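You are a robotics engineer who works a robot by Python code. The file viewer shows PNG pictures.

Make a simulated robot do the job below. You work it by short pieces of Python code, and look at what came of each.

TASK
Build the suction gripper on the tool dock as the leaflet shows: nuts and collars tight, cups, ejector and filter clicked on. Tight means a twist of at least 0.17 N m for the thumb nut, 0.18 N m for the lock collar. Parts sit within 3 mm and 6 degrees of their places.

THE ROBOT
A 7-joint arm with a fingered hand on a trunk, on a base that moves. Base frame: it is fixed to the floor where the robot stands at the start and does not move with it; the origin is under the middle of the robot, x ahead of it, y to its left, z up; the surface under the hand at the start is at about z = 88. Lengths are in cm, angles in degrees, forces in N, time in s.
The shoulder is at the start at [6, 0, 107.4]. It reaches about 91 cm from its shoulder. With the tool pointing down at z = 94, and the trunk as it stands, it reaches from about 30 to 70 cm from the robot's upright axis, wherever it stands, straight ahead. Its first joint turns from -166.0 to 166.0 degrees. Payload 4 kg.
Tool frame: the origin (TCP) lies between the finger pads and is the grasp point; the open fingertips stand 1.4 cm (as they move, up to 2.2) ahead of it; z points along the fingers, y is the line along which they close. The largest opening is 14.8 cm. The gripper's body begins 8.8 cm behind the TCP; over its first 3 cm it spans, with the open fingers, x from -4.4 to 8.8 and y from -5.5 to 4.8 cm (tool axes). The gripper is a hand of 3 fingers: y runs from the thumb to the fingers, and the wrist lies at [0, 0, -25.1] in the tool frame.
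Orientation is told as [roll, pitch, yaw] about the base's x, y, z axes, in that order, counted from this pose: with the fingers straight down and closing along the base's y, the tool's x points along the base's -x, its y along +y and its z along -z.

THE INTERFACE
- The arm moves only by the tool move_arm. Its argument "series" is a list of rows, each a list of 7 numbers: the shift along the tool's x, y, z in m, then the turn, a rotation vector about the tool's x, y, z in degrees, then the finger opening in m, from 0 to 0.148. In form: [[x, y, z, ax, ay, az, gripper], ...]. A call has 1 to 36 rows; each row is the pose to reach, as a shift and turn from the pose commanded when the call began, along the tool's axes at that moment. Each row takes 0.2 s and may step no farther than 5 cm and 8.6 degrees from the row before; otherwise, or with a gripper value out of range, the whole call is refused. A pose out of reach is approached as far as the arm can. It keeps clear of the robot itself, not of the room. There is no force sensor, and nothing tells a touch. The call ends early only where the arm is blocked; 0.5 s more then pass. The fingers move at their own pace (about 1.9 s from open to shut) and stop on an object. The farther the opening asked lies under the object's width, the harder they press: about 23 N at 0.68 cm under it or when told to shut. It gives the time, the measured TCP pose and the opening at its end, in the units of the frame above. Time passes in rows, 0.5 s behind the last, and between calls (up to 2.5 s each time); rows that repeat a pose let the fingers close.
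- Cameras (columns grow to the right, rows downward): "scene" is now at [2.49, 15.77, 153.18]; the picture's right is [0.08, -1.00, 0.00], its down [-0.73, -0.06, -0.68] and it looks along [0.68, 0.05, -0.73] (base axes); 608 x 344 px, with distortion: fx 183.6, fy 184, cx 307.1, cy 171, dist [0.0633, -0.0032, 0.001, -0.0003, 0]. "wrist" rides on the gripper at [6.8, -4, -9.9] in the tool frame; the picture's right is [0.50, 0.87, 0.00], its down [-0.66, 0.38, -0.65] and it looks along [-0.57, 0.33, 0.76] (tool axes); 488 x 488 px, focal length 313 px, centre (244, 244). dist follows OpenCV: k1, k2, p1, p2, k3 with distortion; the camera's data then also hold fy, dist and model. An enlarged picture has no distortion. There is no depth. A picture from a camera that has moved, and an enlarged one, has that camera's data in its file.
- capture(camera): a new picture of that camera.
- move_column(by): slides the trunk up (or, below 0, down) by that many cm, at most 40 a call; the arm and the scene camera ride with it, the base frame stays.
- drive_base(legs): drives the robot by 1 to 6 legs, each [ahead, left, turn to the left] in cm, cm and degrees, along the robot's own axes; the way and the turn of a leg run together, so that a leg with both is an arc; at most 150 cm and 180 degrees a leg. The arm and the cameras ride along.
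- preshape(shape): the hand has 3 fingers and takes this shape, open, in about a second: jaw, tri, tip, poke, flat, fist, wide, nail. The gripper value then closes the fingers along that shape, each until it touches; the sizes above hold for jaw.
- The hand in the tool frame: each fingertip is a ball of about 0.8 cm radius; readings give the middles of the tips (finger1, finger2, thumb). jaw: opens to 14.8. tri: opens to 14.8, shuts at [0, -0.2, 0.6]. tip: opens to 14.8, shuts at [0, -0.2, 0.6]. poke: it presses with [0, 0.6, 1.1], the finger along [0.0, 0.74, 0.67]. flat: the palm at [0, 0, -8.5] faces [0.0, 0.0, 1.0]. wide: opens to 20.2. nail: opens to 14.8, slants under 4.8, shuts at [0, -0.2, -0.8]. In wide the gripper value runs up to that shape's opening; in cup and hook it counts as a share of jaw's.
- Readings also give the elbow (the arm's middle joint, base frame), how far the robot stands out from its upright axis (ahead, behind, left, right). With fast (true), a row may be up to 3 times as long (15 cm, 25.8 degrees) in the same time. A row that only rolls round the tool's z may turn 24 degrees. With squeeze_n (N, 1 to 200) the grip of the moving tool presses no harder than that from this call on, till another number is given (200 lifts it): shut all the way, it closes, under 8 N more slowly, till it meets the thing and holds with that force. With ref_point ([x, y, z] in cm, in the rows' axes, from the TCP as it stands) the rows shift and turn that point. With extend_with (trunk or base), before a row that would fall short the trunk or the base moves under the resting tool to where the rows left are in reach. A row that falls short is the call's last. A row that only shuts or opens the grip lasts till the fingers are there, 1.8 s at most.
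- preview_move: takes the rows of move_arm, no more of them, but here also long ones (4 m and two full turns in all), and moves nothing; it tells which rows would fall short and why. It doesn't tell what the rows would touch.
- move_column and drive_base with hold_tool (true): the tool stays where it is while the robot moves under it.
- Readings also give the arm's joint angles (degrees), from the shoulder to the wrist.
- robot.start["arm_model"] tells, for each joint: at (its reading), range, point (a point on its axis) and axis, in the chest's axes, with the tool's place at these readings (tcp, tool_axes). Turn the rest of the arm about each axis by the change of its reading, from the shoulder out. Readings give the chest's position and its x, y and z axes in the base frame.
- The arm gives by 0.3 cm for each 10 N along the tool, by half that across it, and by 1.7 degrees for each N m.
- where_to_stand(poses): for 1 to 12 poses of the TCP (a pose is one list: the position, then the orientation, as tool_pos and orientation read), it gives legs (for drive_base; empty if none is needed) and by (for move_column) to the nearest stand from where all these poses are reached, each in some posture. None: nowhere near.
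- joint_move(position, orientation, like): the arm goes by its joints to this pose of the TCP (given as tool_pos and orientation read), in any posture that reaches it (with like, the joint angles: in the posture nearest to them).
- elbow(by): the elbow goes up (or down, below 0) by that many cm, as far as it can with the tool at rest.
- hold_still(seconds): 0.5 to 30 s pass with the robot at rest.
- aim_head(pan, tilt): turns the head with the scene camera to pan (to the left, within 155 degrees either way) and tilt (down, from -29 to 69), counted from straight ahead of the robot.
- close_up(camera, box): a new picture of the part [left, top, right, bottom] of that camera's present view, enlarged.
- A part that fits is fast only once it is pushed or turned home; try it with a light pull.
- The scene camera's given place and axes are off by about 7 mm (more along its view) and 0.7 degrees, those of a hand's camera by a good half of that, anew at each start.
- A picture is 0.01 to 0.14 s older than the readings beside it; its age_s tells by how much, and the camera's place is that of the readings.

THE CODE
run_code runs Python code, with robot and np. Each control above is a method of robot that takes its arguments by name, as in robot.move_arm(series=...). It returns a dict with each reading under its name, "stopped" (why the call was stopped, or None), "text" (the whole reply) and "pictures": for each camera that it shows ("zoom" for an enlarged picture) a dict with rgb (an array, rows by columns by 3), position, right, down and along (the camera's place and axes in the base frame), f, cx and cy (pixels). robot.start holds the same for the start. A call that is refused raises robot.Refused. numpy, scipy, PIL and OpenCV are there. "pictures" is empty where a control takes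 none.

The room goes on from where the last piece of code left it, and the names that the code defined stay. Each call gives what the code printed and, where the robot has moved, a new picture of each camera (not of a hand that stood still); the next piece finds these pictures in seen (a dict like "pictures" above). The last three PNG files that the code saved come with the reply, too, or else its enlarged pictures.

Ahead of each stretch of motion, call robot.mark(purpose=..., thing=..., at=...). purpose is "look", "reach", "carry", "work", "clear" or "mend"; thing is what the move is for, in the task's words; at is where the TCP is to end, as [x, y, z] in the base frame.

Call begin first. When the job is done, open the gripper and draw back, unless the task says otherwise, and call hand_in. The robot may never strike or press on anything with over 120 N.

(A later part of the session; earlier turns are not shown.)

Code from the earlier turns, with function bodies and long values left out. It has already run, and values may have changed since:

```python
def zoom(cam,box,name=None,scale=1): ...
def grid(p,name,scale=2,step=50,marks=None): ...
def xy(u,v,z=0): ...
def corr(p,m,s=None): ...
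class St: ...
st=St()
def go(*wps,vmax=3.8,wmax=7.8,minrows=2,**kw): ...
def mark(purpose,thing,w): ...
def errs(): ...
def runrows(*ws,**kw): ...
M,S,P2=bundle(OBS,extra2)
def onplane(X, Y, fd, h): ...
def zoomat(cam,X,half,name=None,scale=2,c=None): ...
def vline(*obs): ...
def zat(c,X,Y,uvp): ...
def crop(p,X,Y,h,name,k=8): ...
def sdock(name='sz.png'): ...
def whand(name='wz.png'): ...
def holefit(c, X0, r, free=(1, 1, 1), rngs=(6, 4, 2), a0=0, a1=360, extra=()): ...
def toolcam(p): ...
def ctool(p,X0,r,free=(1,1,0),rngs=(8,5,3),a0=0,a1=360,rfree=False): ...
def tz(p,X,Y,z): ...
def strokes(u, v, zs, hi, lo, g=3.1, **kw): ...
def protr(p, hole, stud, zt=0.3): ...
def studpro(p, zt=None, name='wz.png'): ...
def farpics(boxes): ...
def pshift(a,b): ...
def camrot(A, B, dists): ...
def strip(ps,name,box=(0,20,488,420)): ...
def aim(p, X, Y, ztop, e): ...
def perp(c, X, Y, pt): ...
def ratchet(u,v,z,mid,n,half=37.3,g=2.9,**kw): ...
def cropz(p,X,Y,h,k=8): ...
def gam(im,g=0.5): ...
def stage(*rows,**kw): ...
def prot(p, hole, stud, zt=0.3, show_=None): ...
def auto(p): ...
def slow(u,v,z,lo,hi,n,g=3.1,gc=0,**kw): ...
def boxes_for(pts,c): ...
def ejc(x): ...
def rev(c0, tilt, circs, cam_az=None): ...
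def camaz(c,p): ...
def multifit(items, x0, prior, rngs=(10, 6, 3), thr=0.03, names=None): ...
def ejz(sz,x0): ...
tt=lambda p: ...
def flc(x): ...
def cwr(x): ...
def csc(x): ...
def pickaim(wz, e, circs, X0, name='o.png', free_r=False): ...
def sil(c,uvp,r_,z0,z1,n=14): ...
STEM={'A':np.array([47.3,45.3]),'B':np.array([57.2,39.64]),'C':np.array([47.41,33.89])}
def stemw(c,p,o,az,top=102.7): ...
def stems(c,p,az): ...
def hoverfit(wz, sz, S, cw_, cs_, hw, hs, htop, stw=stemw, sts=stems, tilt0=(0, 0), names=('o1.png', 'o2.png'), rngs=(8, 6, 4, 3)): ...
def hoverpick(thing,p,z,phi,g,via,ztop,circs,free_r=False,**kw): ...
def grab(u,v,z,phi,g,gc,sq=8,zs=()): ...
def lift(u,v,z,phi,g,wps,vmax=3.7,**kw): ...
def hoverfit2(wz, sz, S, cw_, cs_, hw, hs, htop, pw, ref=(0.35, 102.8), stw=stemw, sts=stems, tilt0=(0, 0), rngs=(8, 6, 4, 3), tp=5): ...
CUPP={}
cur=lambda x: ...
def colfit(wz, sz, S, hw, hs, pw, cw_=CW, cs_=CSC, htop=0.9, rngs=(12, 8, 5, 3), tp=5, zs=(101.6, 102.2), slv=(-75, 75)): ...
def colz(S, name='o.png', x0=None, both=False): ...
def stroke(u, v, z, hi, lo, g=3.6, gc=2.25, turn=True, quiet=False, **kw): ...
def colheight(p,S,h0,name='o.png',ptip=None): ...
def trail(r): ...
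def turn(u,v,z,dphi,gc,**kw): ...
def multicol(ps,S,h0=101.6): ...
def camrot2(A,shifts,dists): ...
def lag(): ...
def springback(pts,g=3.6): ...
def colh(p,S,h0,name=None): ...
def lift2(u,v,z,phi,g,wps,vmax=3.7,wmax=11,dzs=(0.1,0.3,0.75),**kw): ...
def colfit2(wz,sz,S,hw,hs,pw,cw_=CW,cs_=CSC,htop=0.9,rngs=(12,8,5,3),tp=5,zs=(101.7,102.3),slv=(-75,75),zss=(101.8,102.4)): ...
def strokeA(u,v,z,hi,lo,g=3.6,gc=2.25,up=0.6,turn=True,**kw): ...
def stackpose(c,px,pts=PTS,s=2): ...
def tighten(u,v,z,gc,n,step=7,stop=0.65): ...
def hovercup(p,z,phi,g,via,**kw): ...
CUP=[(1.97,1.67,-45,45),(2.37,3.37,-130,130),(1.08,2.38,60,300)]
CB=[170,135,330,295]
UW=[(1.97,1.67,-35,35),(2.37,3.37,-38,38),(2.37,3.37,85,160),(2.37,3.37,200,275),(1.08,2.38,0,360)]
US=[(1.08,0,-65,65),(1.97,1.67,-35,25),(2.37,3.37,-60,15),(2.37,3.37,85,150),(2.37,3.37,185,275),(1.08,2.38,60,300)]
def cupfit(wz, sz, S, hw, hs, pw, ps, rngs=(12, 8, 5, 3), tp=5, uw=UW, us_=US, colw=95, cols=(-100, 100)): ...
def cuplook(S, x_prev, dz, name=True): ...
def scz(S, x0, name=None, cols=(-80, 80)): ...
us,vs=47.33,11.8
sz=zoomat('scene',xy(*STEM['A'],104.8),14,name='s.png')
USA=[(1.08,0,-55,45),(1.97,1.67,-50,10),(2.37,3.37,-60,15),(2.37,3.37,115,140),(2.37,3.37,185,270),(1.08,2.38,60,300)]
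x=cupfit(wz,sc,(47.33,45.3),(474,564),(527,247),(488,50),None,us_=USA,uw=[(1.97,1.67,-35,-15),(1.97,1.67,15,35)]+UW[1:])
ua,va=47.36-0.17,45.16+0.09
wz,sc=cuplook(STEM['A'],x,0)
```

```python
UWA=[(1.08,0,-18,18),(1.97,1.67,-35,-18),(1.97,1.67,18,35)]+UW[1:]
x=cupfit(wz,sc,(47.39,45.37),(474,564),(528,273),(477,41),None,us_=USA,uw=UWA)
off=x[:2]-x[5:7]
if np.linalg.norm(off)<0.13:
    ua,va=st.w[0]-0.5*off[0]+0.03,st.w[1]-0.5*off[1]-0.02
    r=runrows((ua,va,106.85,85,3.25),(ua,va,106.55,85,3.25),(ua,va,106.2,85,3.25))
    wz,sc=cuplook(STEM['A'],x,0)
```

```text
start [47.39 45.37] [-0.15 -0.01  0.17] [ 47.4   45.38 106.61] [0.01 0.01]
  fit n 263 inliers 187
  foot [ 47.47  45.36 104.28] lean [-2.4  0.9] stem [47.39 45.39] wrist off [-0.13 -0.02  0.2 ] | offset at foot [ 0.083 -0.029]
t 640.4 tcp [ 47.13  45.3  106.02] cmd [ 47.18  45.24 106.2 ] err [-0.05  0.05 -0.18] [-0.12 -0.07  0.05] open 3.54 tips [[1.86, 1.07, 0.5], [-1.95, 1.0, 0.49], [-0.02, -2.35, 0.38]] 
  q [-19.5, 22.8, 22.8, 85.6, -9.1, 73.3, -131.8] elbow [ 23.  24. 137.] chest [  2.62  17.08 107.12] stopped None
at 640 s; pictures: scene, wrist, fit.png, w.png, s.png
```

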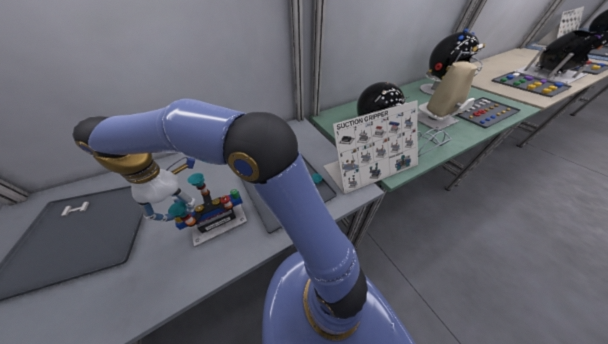

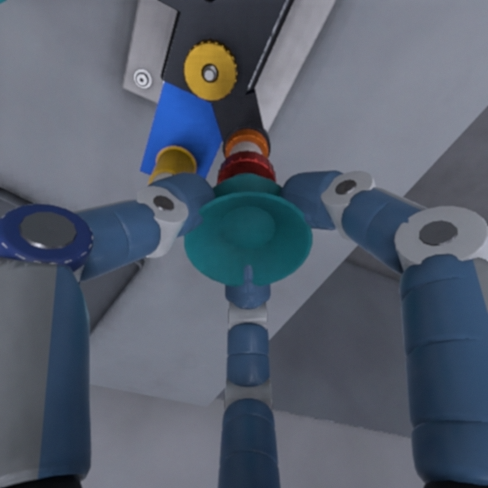

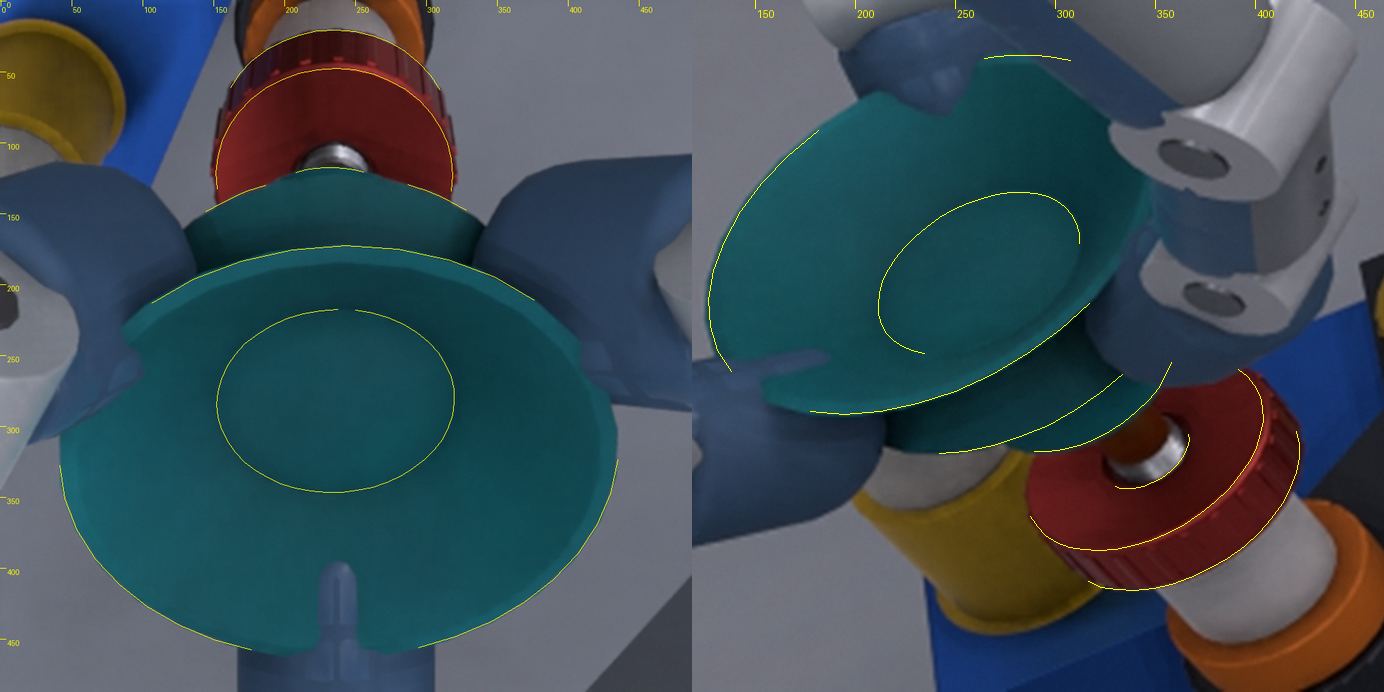

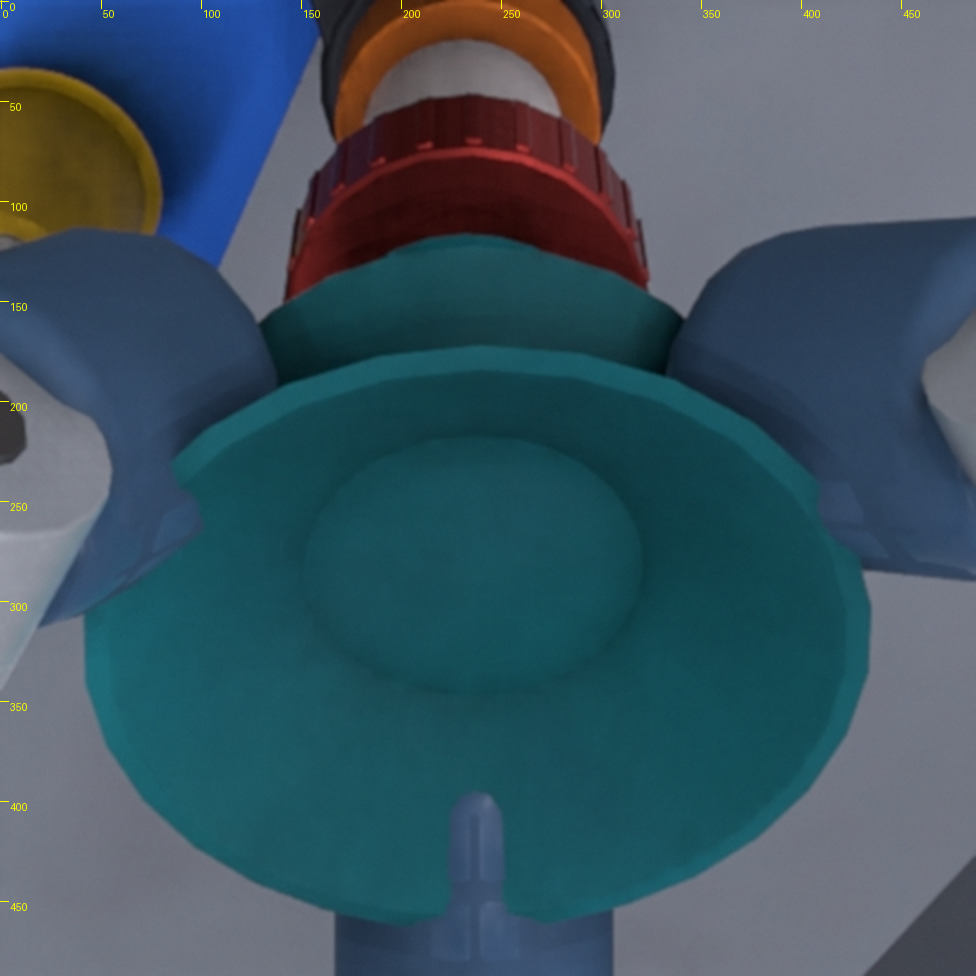

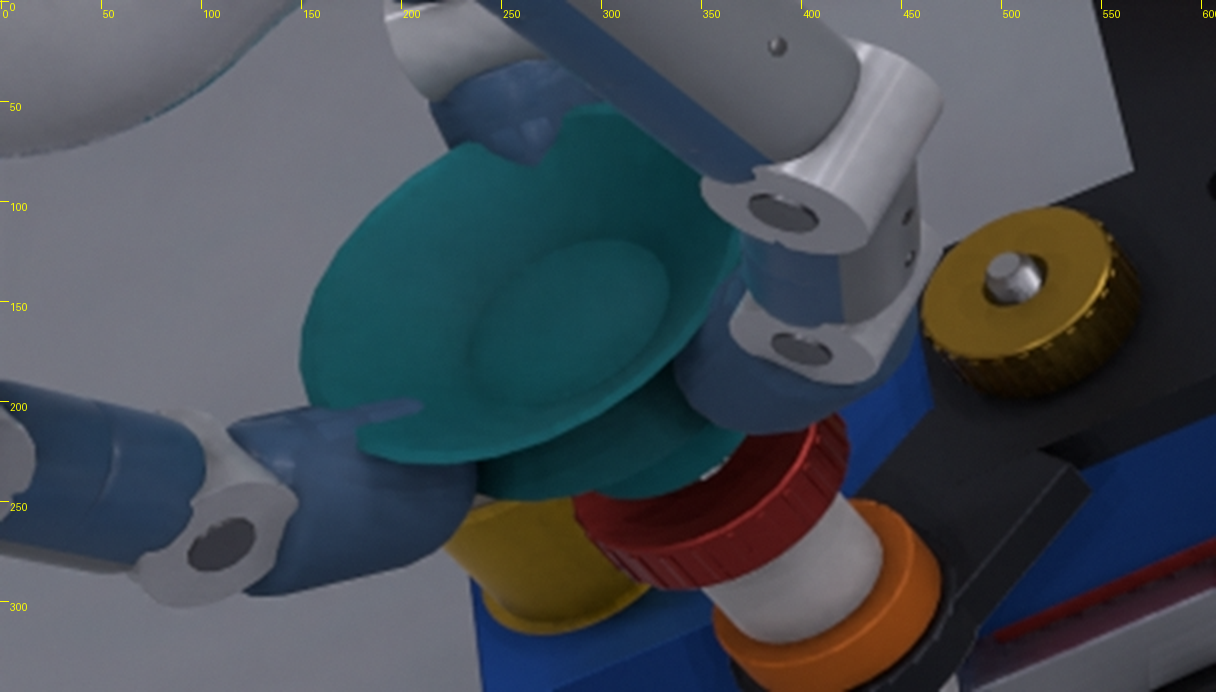

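```python
def scz(S,x0,name=None,cols=(-80,80),us_=US):
    sz=corr(zoomat('scene',xy(S[0],S[1],104.8),14),M['s']); as_=camaz(sz,S)
    cur=lambda x:rev([x[0],x[1],x[2]],x[3:5],us_,as_)+rev([x[0],x[1],101.6],(0,0),[(1.4,0,-75,75),(1.35,0.9,*cols)],as_)
    x=multifit([(sz,cur)],x0,[.3,.3,.5,1,1],rngs=(16,10,6,4),thr=0.02,names=[name]); print('   stem',x[:2].round(2),'cup foot %.2f'%x[2],'lean',x[3:].round(1)); return x,sz
ua,va=st.w[0]+0.06,st.w[1]-0.02
mark('work','suction cup',(ua,va,105.0))
r=runrows((ua,va,106.05,85,2.7),(ua,va,105.85,85,2.7),(ua,va,105.6,85,2.7),(ua+.03,va,105.35,85,2.7),(ua+.05,va-.02,105.1,85,2.7),(ua+.06,va-.03,104.95,85,2.7),squeeze_n=14)
a,p1=scz(STEM['A'],[47.39,45.37,102.82,0,0],'s.png',us_=USA); d1=sdock('d.png'); wz=zoom('wrist',CB); grid(wz,'w.png',2); w1=wz
```

```text
t 642.1 tcp [ 47.25  45.36 105.54] cmd [ 47.3   45.19 104.95] err [-0.05  0.17  0.59] [ 0.29 -0.08  0.15] open 3.49 tips [[1.88, 1.15, 0.31], [-1.83, 1.18, 0.38], [-0.02, -2.35, 0.38]] 
  q [-19.3, 23.3, 22.8, 86.1, -9.0, 72.3, -132.0] elbow [ 24.  24. 137.] chest [  2.51  17.08 107.2 ] stopped None
  fit n 114 inliers 77
   stem [47.39 45.35] cup foot 102.89 lean [-0.7 -0.2]
at 642 s; pictures: scene, wrist, s.png, d.png, w.png
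```

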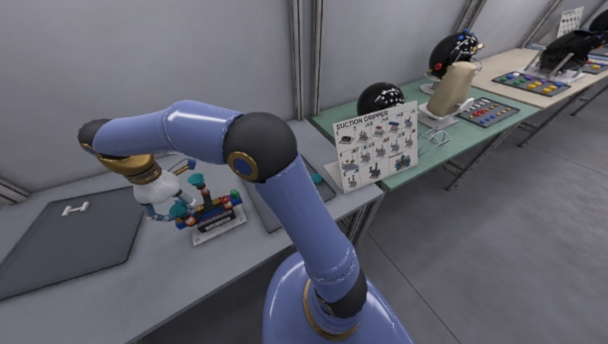

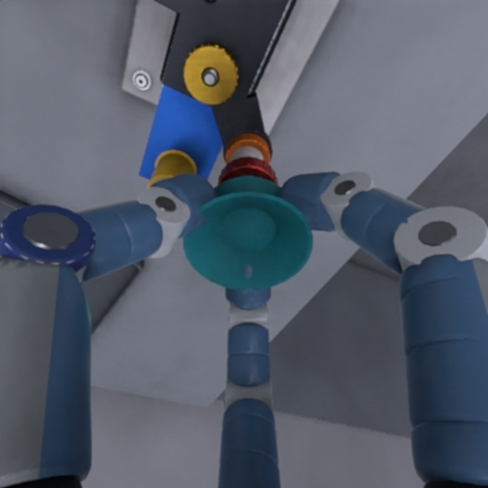

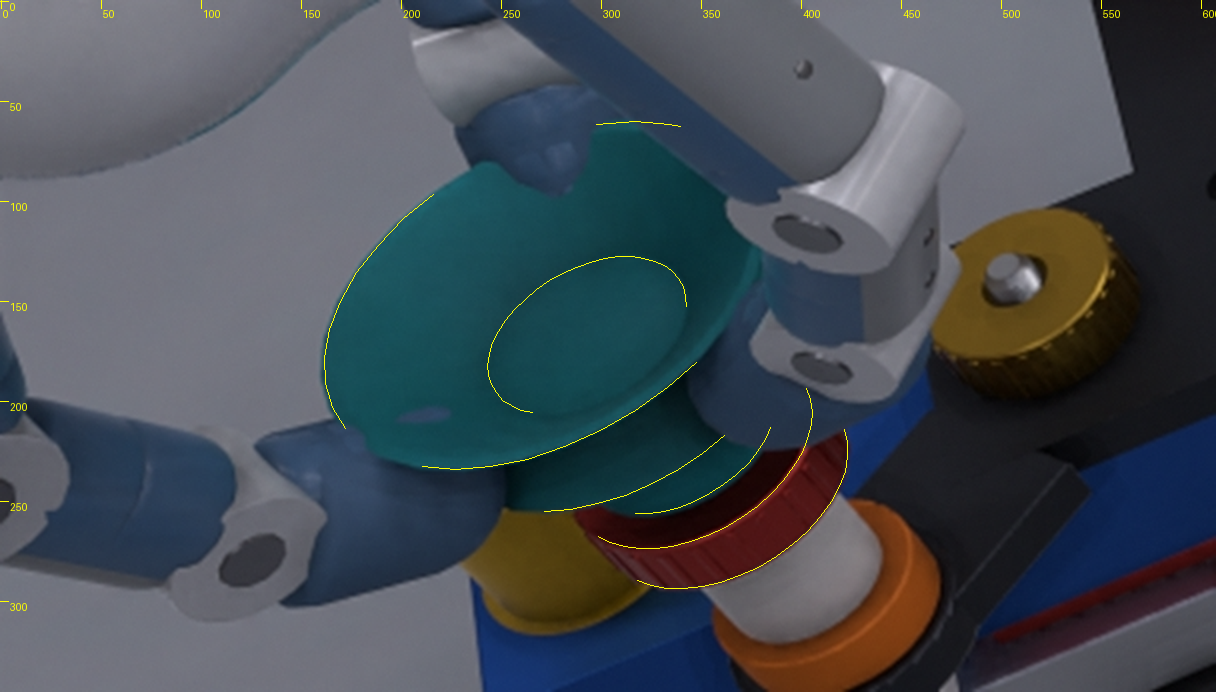

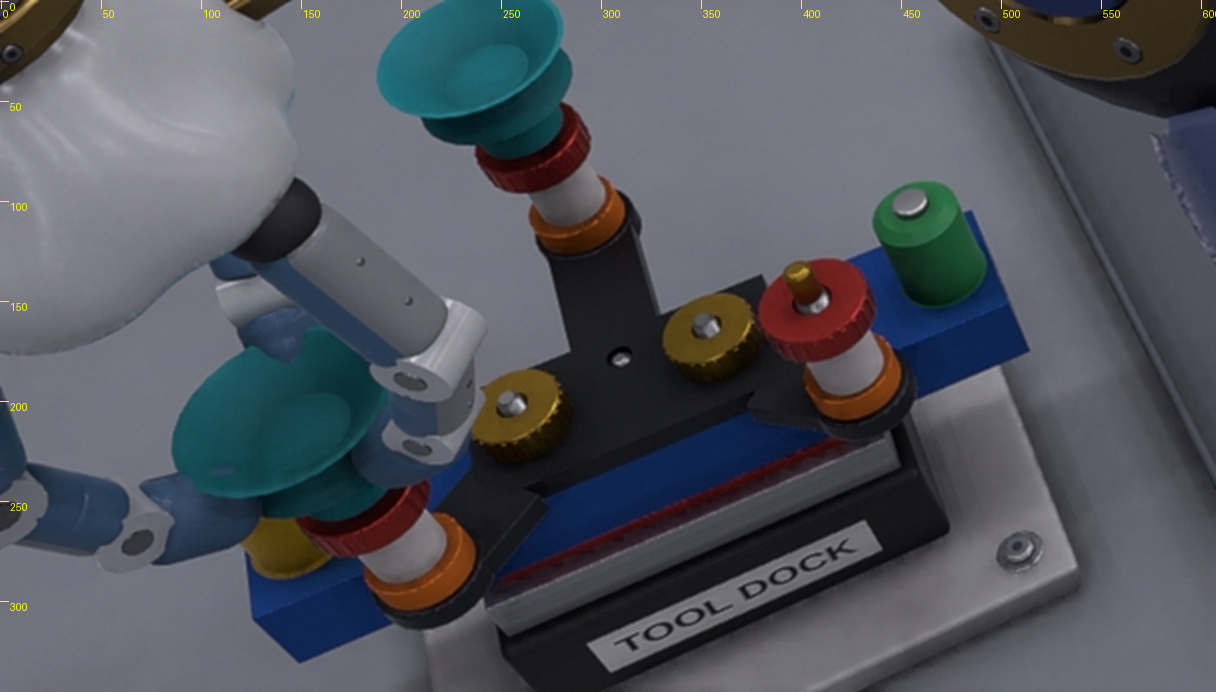

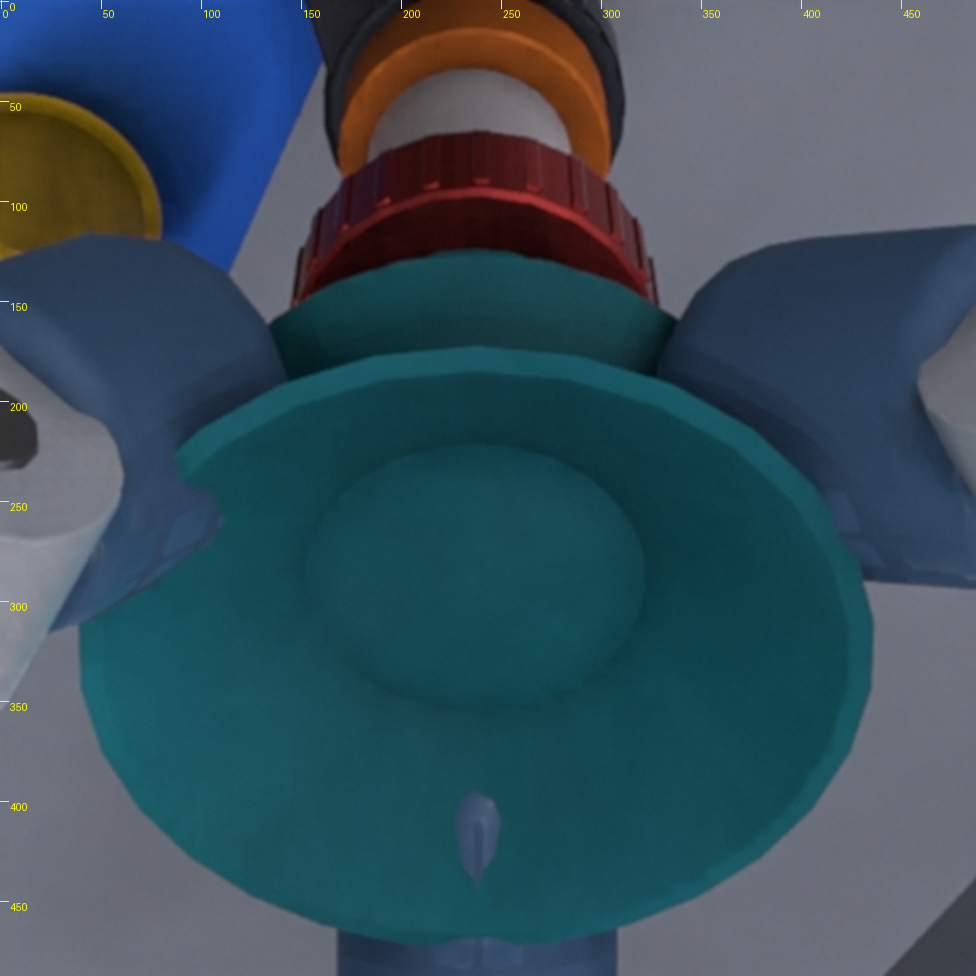

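```python
r=runrows((ua+.03,va,105.4,85,2.7),(ua,va,105.8,85,2.7),(ua,va,106.15,85,2.7))
a,p2=scz(STEM['A'],a,'s.png',us_=USA); d2=sdock('d.png'); wz=zoom('wrist',CB); grid(wz,'w.png',2)
```

```text
t 643.0 tcp [ 47.31  45.23 105.94] cmd [ 47.24  45.22 106.15] err [ 0.07  0.01 -0.21] [0.17 0.26 0.05] open 3.51 tips [[1.88, 1.15, 0.31], [-1.83, 1.18, 0.38], [-0.02, -2.35, 0.38]] 
  q [-19.1, 23.1, 22.9, 85.6, -8.8, 73.2, -132.3] elbow [ 24.  24. 137.] chest [  2.69  17.06 107.15] stopped None
  fit n 104 inliers 69
   stem [47.6  45.27] cup foot 102.78 lean [ 1.  -0.5]
at 643 s; pictures: scene, wrist, s.png, d.png, w.png
```

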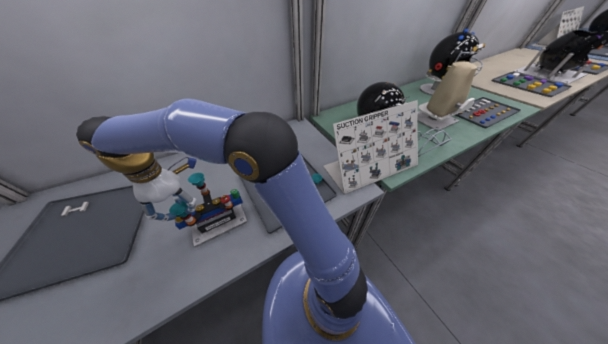

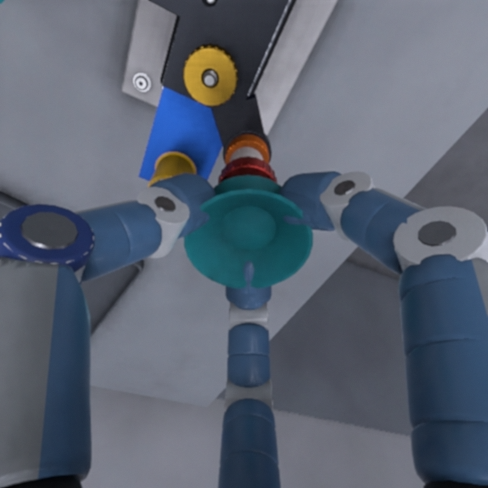

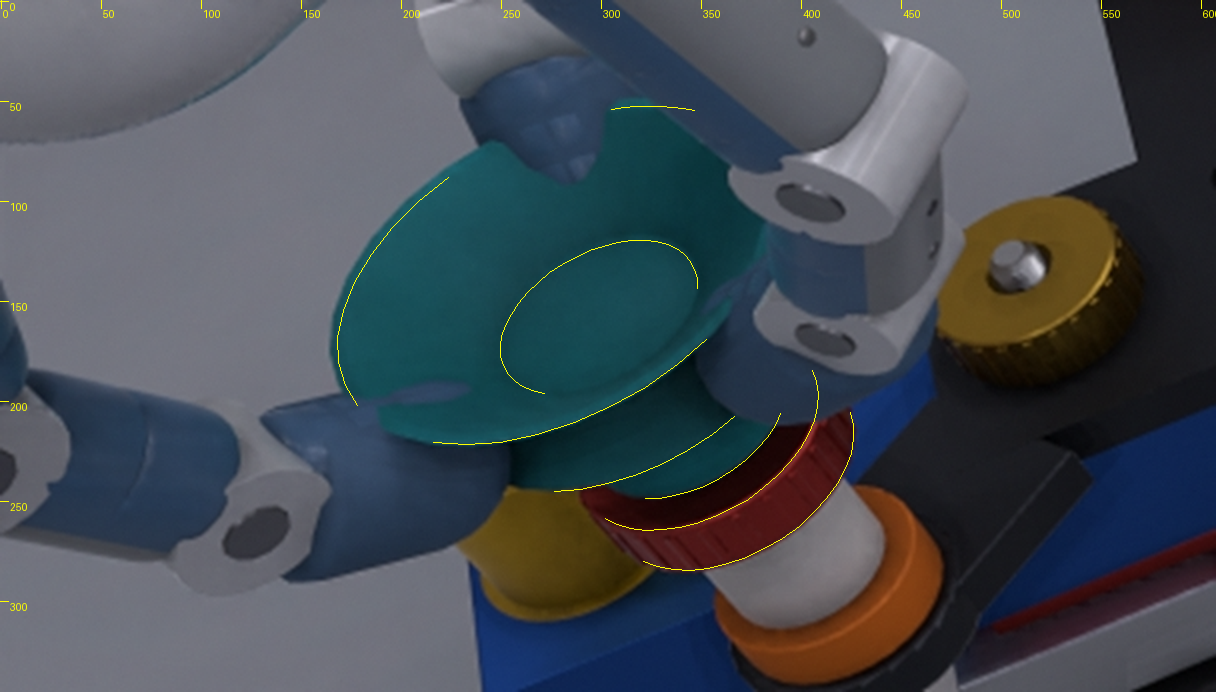

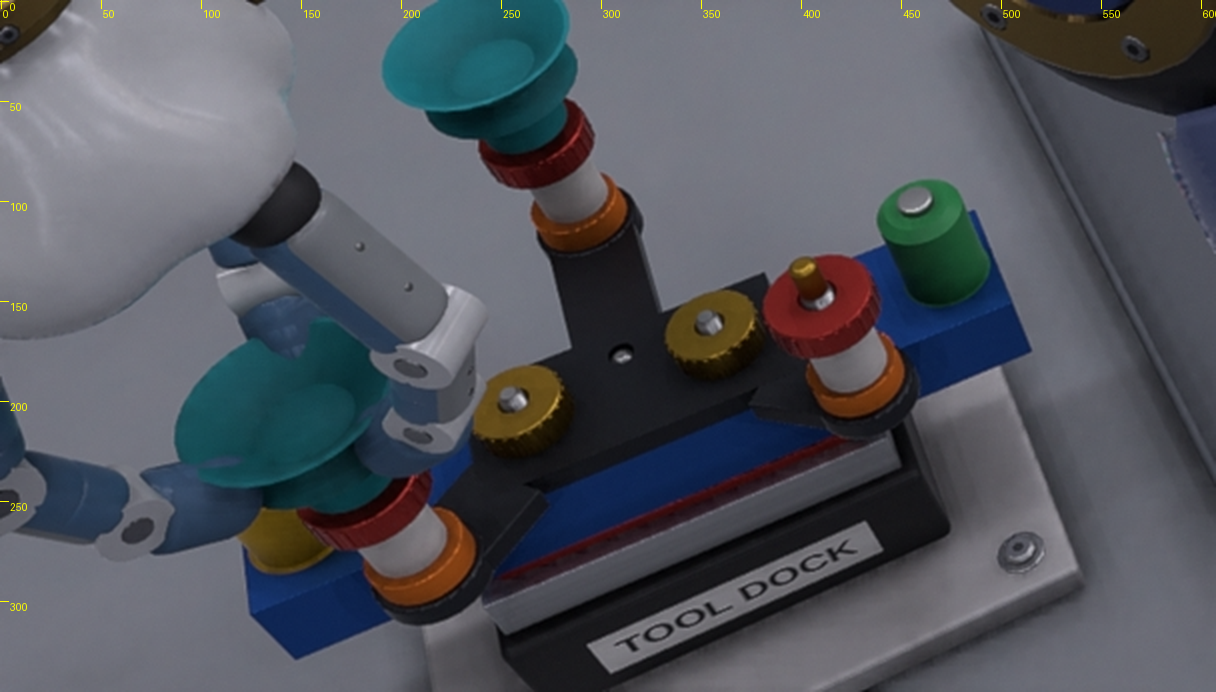

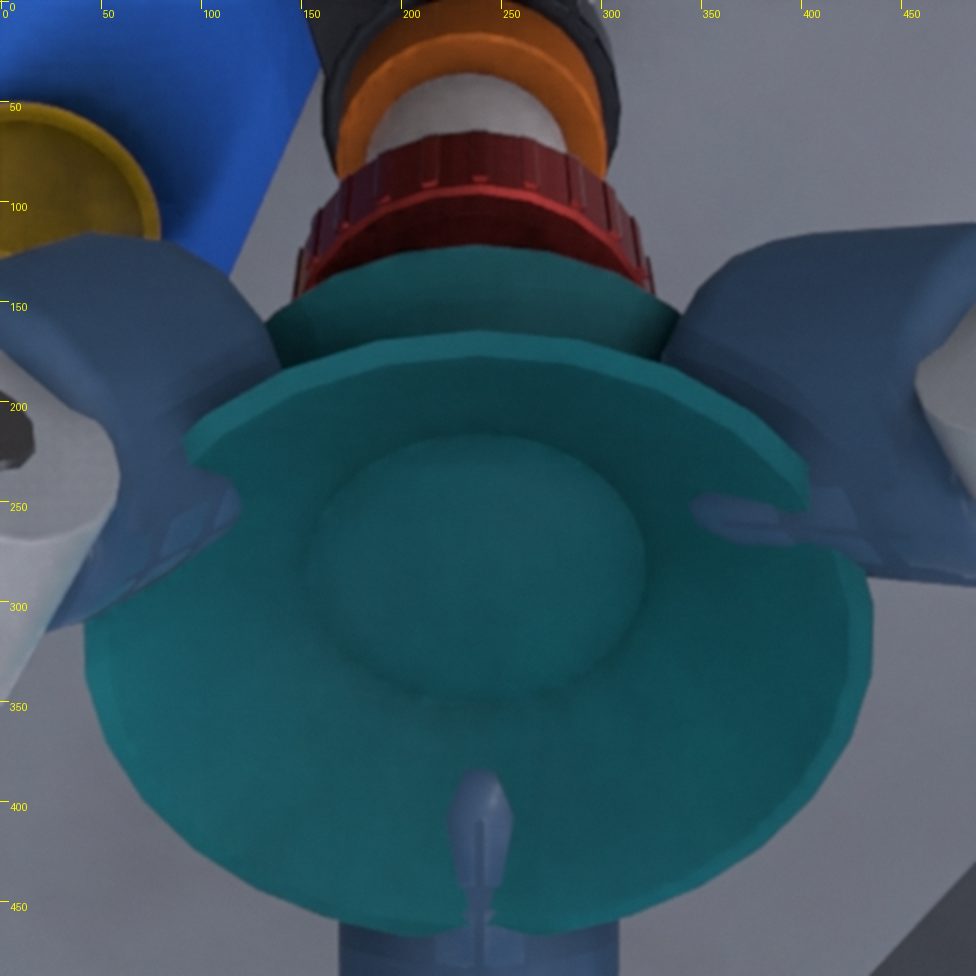

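```python
mark('clear','suction cup',(ua,va,108.4))
r=runrows((ua-.02,va+.02,105.85,85,2.7),(ua-.03,va+.03,105.7,85,2.7),(ua-.03,va+.03,105.7,85,5.8),quiet=True); print(r['opening'],r['fingertips'])
P=CUPP['3']+np.array([0.15,-0.05])
wz,e=hovercup(P,94.4,-60,5.8,[(ua,va,106.3,85,5.8),(ua,va,108,85,5.8),(47,41,109,74,5.8),(47,20,107,10,5.8),(47.5,-0.3,100,-53,5.8)],fast=True,wmax=11)
sdock('s.png')
print(pickaim(wz,e,CUP,P))
```

```text
5.84 [[3.28, 1.93, 0.6], [-3.15, 1.84, 0.59], [0.04, -3.62, 0.65]]
t 648.6 tcp [47.53 -2.44 94.11] cmd [47.58 -2.5  94.4 ] err [-0.05  0.06 -0.29] [ 0.16 -0.15 -0.05] open 5.91 tips [[3.28, 1.93, 0.6], [-3.12, 1.9, 0.63], [0.04, -3.62, 0.65]] 
  q [16.7, 22.8, -12.4, 107.0, 6.6, 50.9, -62.3] elbow [ 24.  12. 137.] chest [  2.65  17.05 107.18] stopped None
   tool [-0.05  0.06 -0.29  0.19 -0.12 -0.05]
   cam [-0.15  0.05 -0.13  0.17 -0.16 -0.11]
   fk [-0.06  0.   -0.23  0.31 -0.13 -0.1 ]
  fit n 73 inliers 71
  part [47.695 -2.456  0.999  0.988]
  in tool [-0.14  0.23  2.11] move [ 0.23 -0.03]
(np.float64(47.80210641580035), np.float64(-2.5297980397737243))
at 649 s; pictures: scene, wrist, wf.png, s.png, o.png
```

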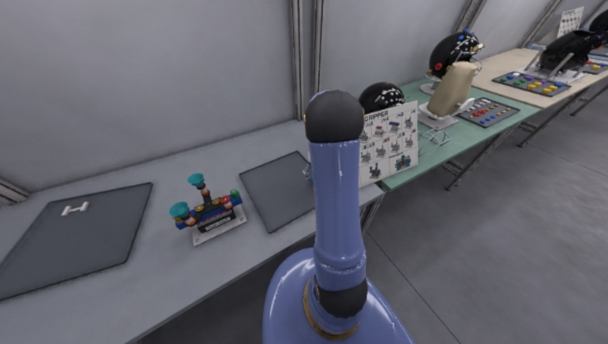

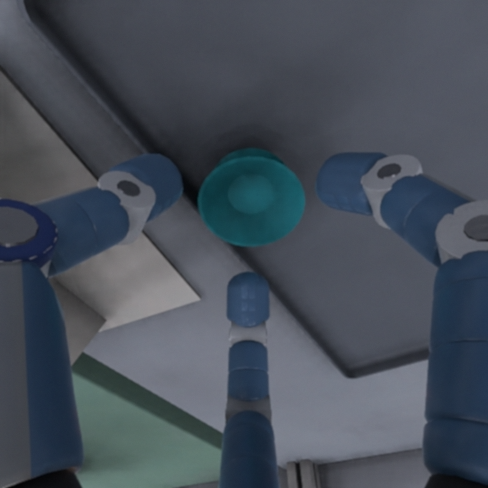

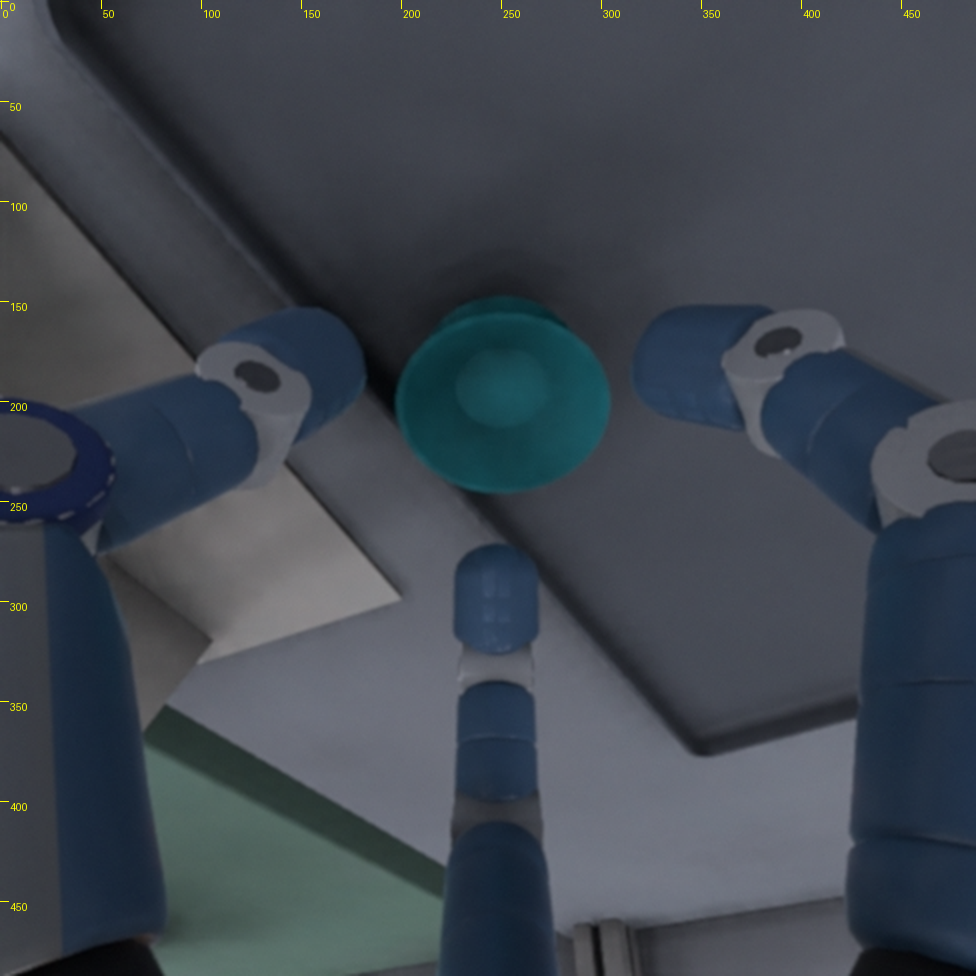

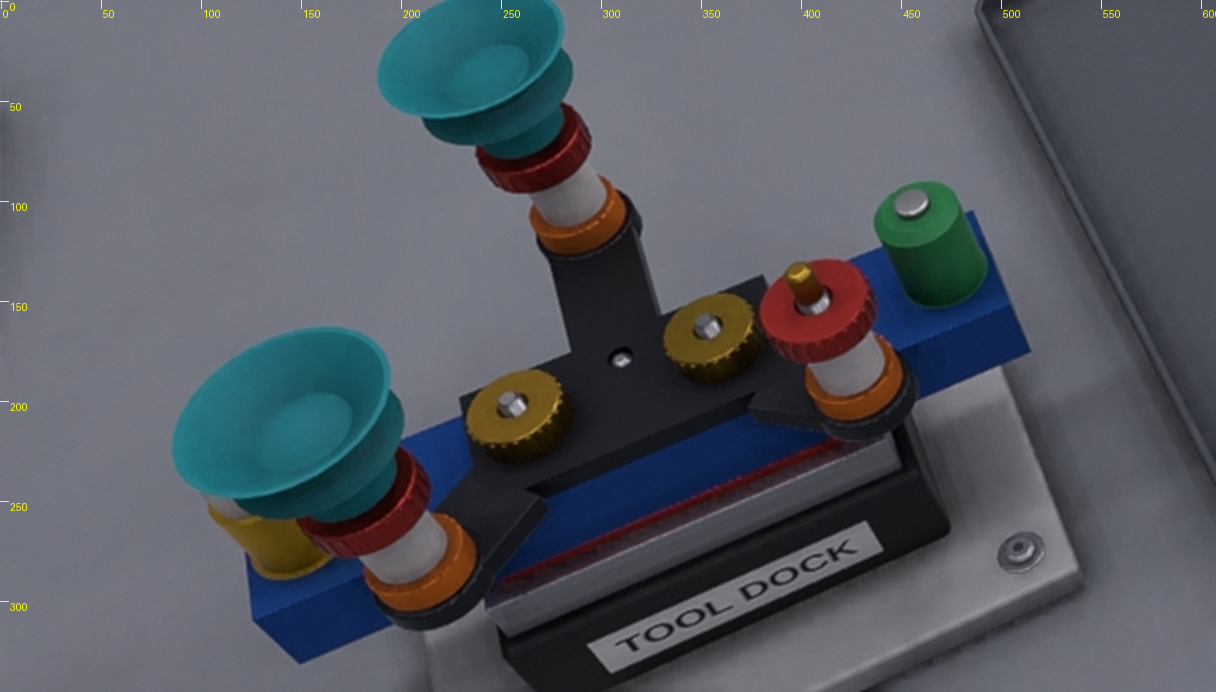

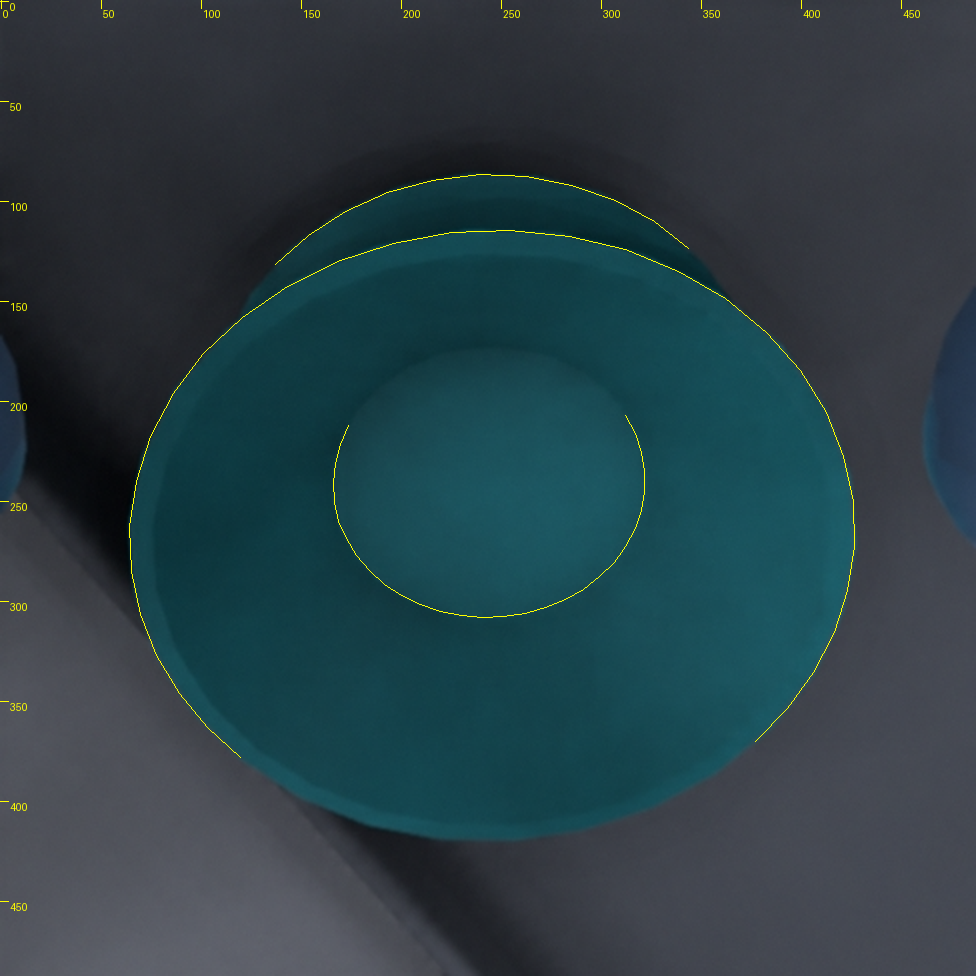

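```python
us,vs=47.78,-2.5
mark('reach','suction cup',(us,vs,91.4))
r=go((us,vs,93.2,-60,5.8),(us,vs,92.1,-60,5.8),(us,vs,91.42,-60,5.0),vmax=1.3)
wz=zoom('wrist',CB); e=errs(); print(pickaim(wz,e,CUP,(47.7,-2.45)))
```

```text
t 649.8 tcp [47.72 -2.46 91.15] cmd [47.78 -2.5  91.42] err [-0.06  0.04 -0.27] [ 0.07 -0.19  0.05] open 4.72 tips [[2.39, 1.33, 0.38], [-2.37, 1.36, 0.35], [0.03, -3.01, 0.58]] 
  q [17.1, 25.9, -11.7, 108.2, 7.4, 46.5, -62.9] elbow [ 26.  11. 136.] chest [  2.66  17.05 107.18] stopped None
   tool [-0.06  0.04 -0.27  0.1  -0.17  0.05]
   cam [-0.    0.01 -0.18  0.21 -0.19  0.07]
   fk [ 0.02  0.02 -0.17  0.19 -0.22  0.09]
  fit n 73 inliers 69
  part [47.734 -2.476  0.992  0.983]
  in tool [ 0.03 -0.03 -0.86] move [-0.09 -0.02]
(np.float64(47.69393408234829), np.float64(-2.516254053302627))
at 650 s; pictures: scene, wrist, o.png
```

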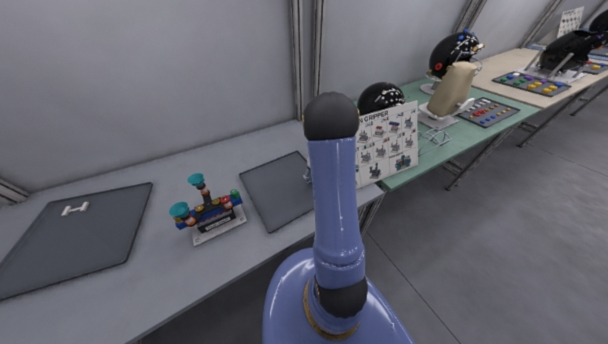

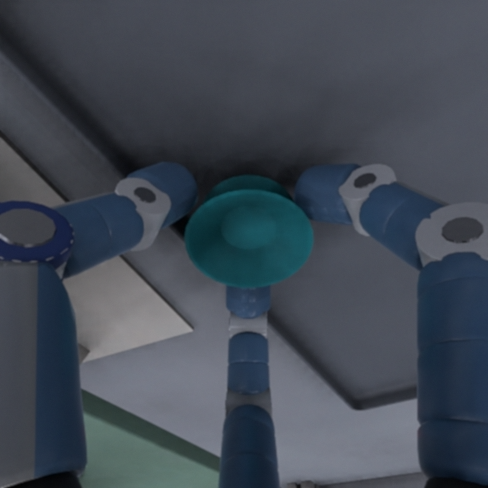

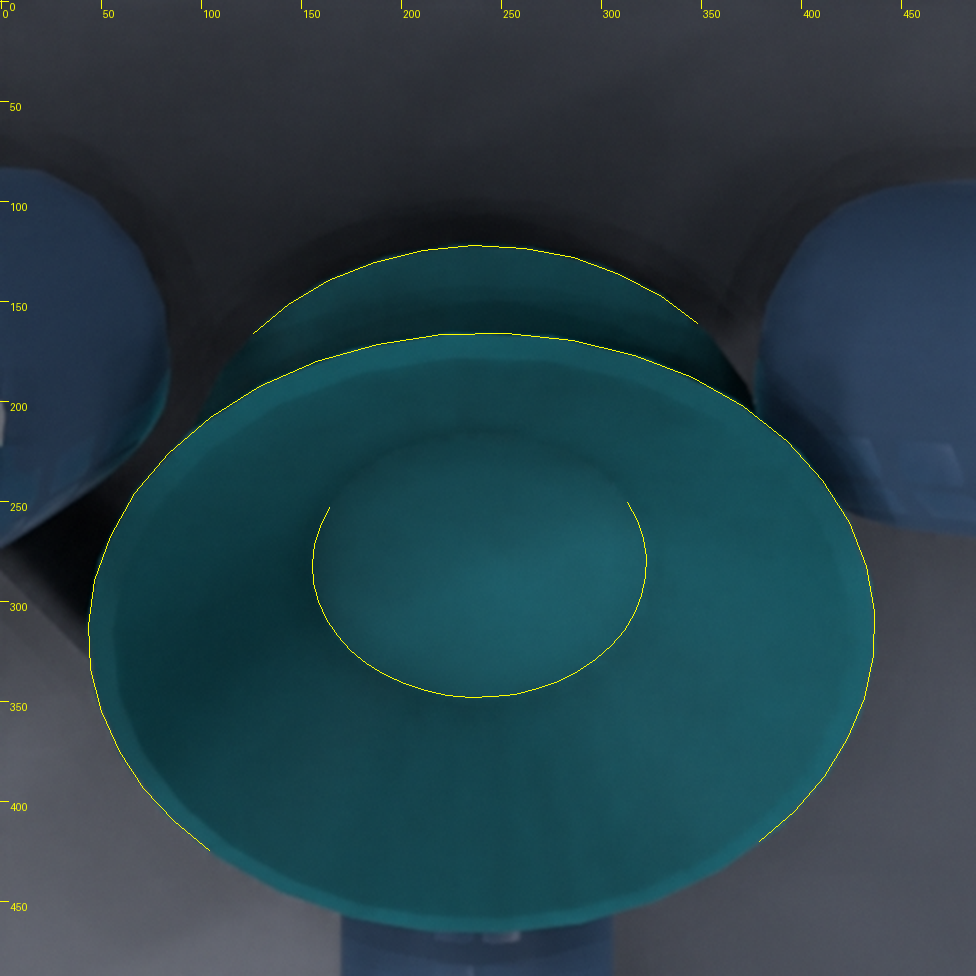

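```python
r=runrows((us,vs,91.42,-60,3.25),squeeze_n=8)
wz=zoom('wrist',CB); grid(wz,'g.png',2)
uc,vc=47.25,33.78
mark('carry','suction cup',(uc,vc,107.2))
r=lift2(us,vs,91.42,-60,3.25,[(47.6,-0.3,99.5,-51,3.25),(47.3,14,106,10,3.25),(47.25,30,108.3,75,3.25),(uc,vc,107.2,85,3.25)])
e=errs(); wz,sc=cuplook(STEM['C'],None,0)
```

```text
t 650.9 tcp [47.72 -2.46 91.16] cmd [47.78 -2.5  91.42] err [-0.06  0.04 -0.26] [ 0.07 -0.19  0.05] open 3.31 tips [[2.03, 1.03, 0.52], [-2.01, 1.12, 0.55], [0.03, -2.37, 0.53]] 
  q [17.1, 25.9, -11.7, 108.2, 7.4, 46.5, -63.0] elbow [ 26.  11. 136.] chest [  2.66  17.06 107.18] stopped None
19 rows
t 655.2 tcp [ 47.26  33.96 107.15] cmd [ 47.25  33.78 107.2 ] err [ 0.01  0.18 -0.05] [-0.12 -0.07 -0.05] open 3.32 tips [[2.03, 1.03, 0.52], [-2.01, 1.12, 0.55], [0.03, -2.37, 0.53]] 
  q [-6.2, 12.3, 20.3, 97.6, -4.6, 70.8, -147.5] elbow [ 19.  20. 139.] chest [  2.65  17.06 107.18] stopped None
   tool [ 0.01  0.18 -0.05 -0.11 -0.09 -0.05]
   cam [-0.01  0.1  -0.14 -0.04 -0.12  0.04]
   fk [ 0.09  0.03 -0.06 -0.06 -0.14  0.01]
at 655 s; pictures: scene, wrist, g.png, w.png, s.png
```

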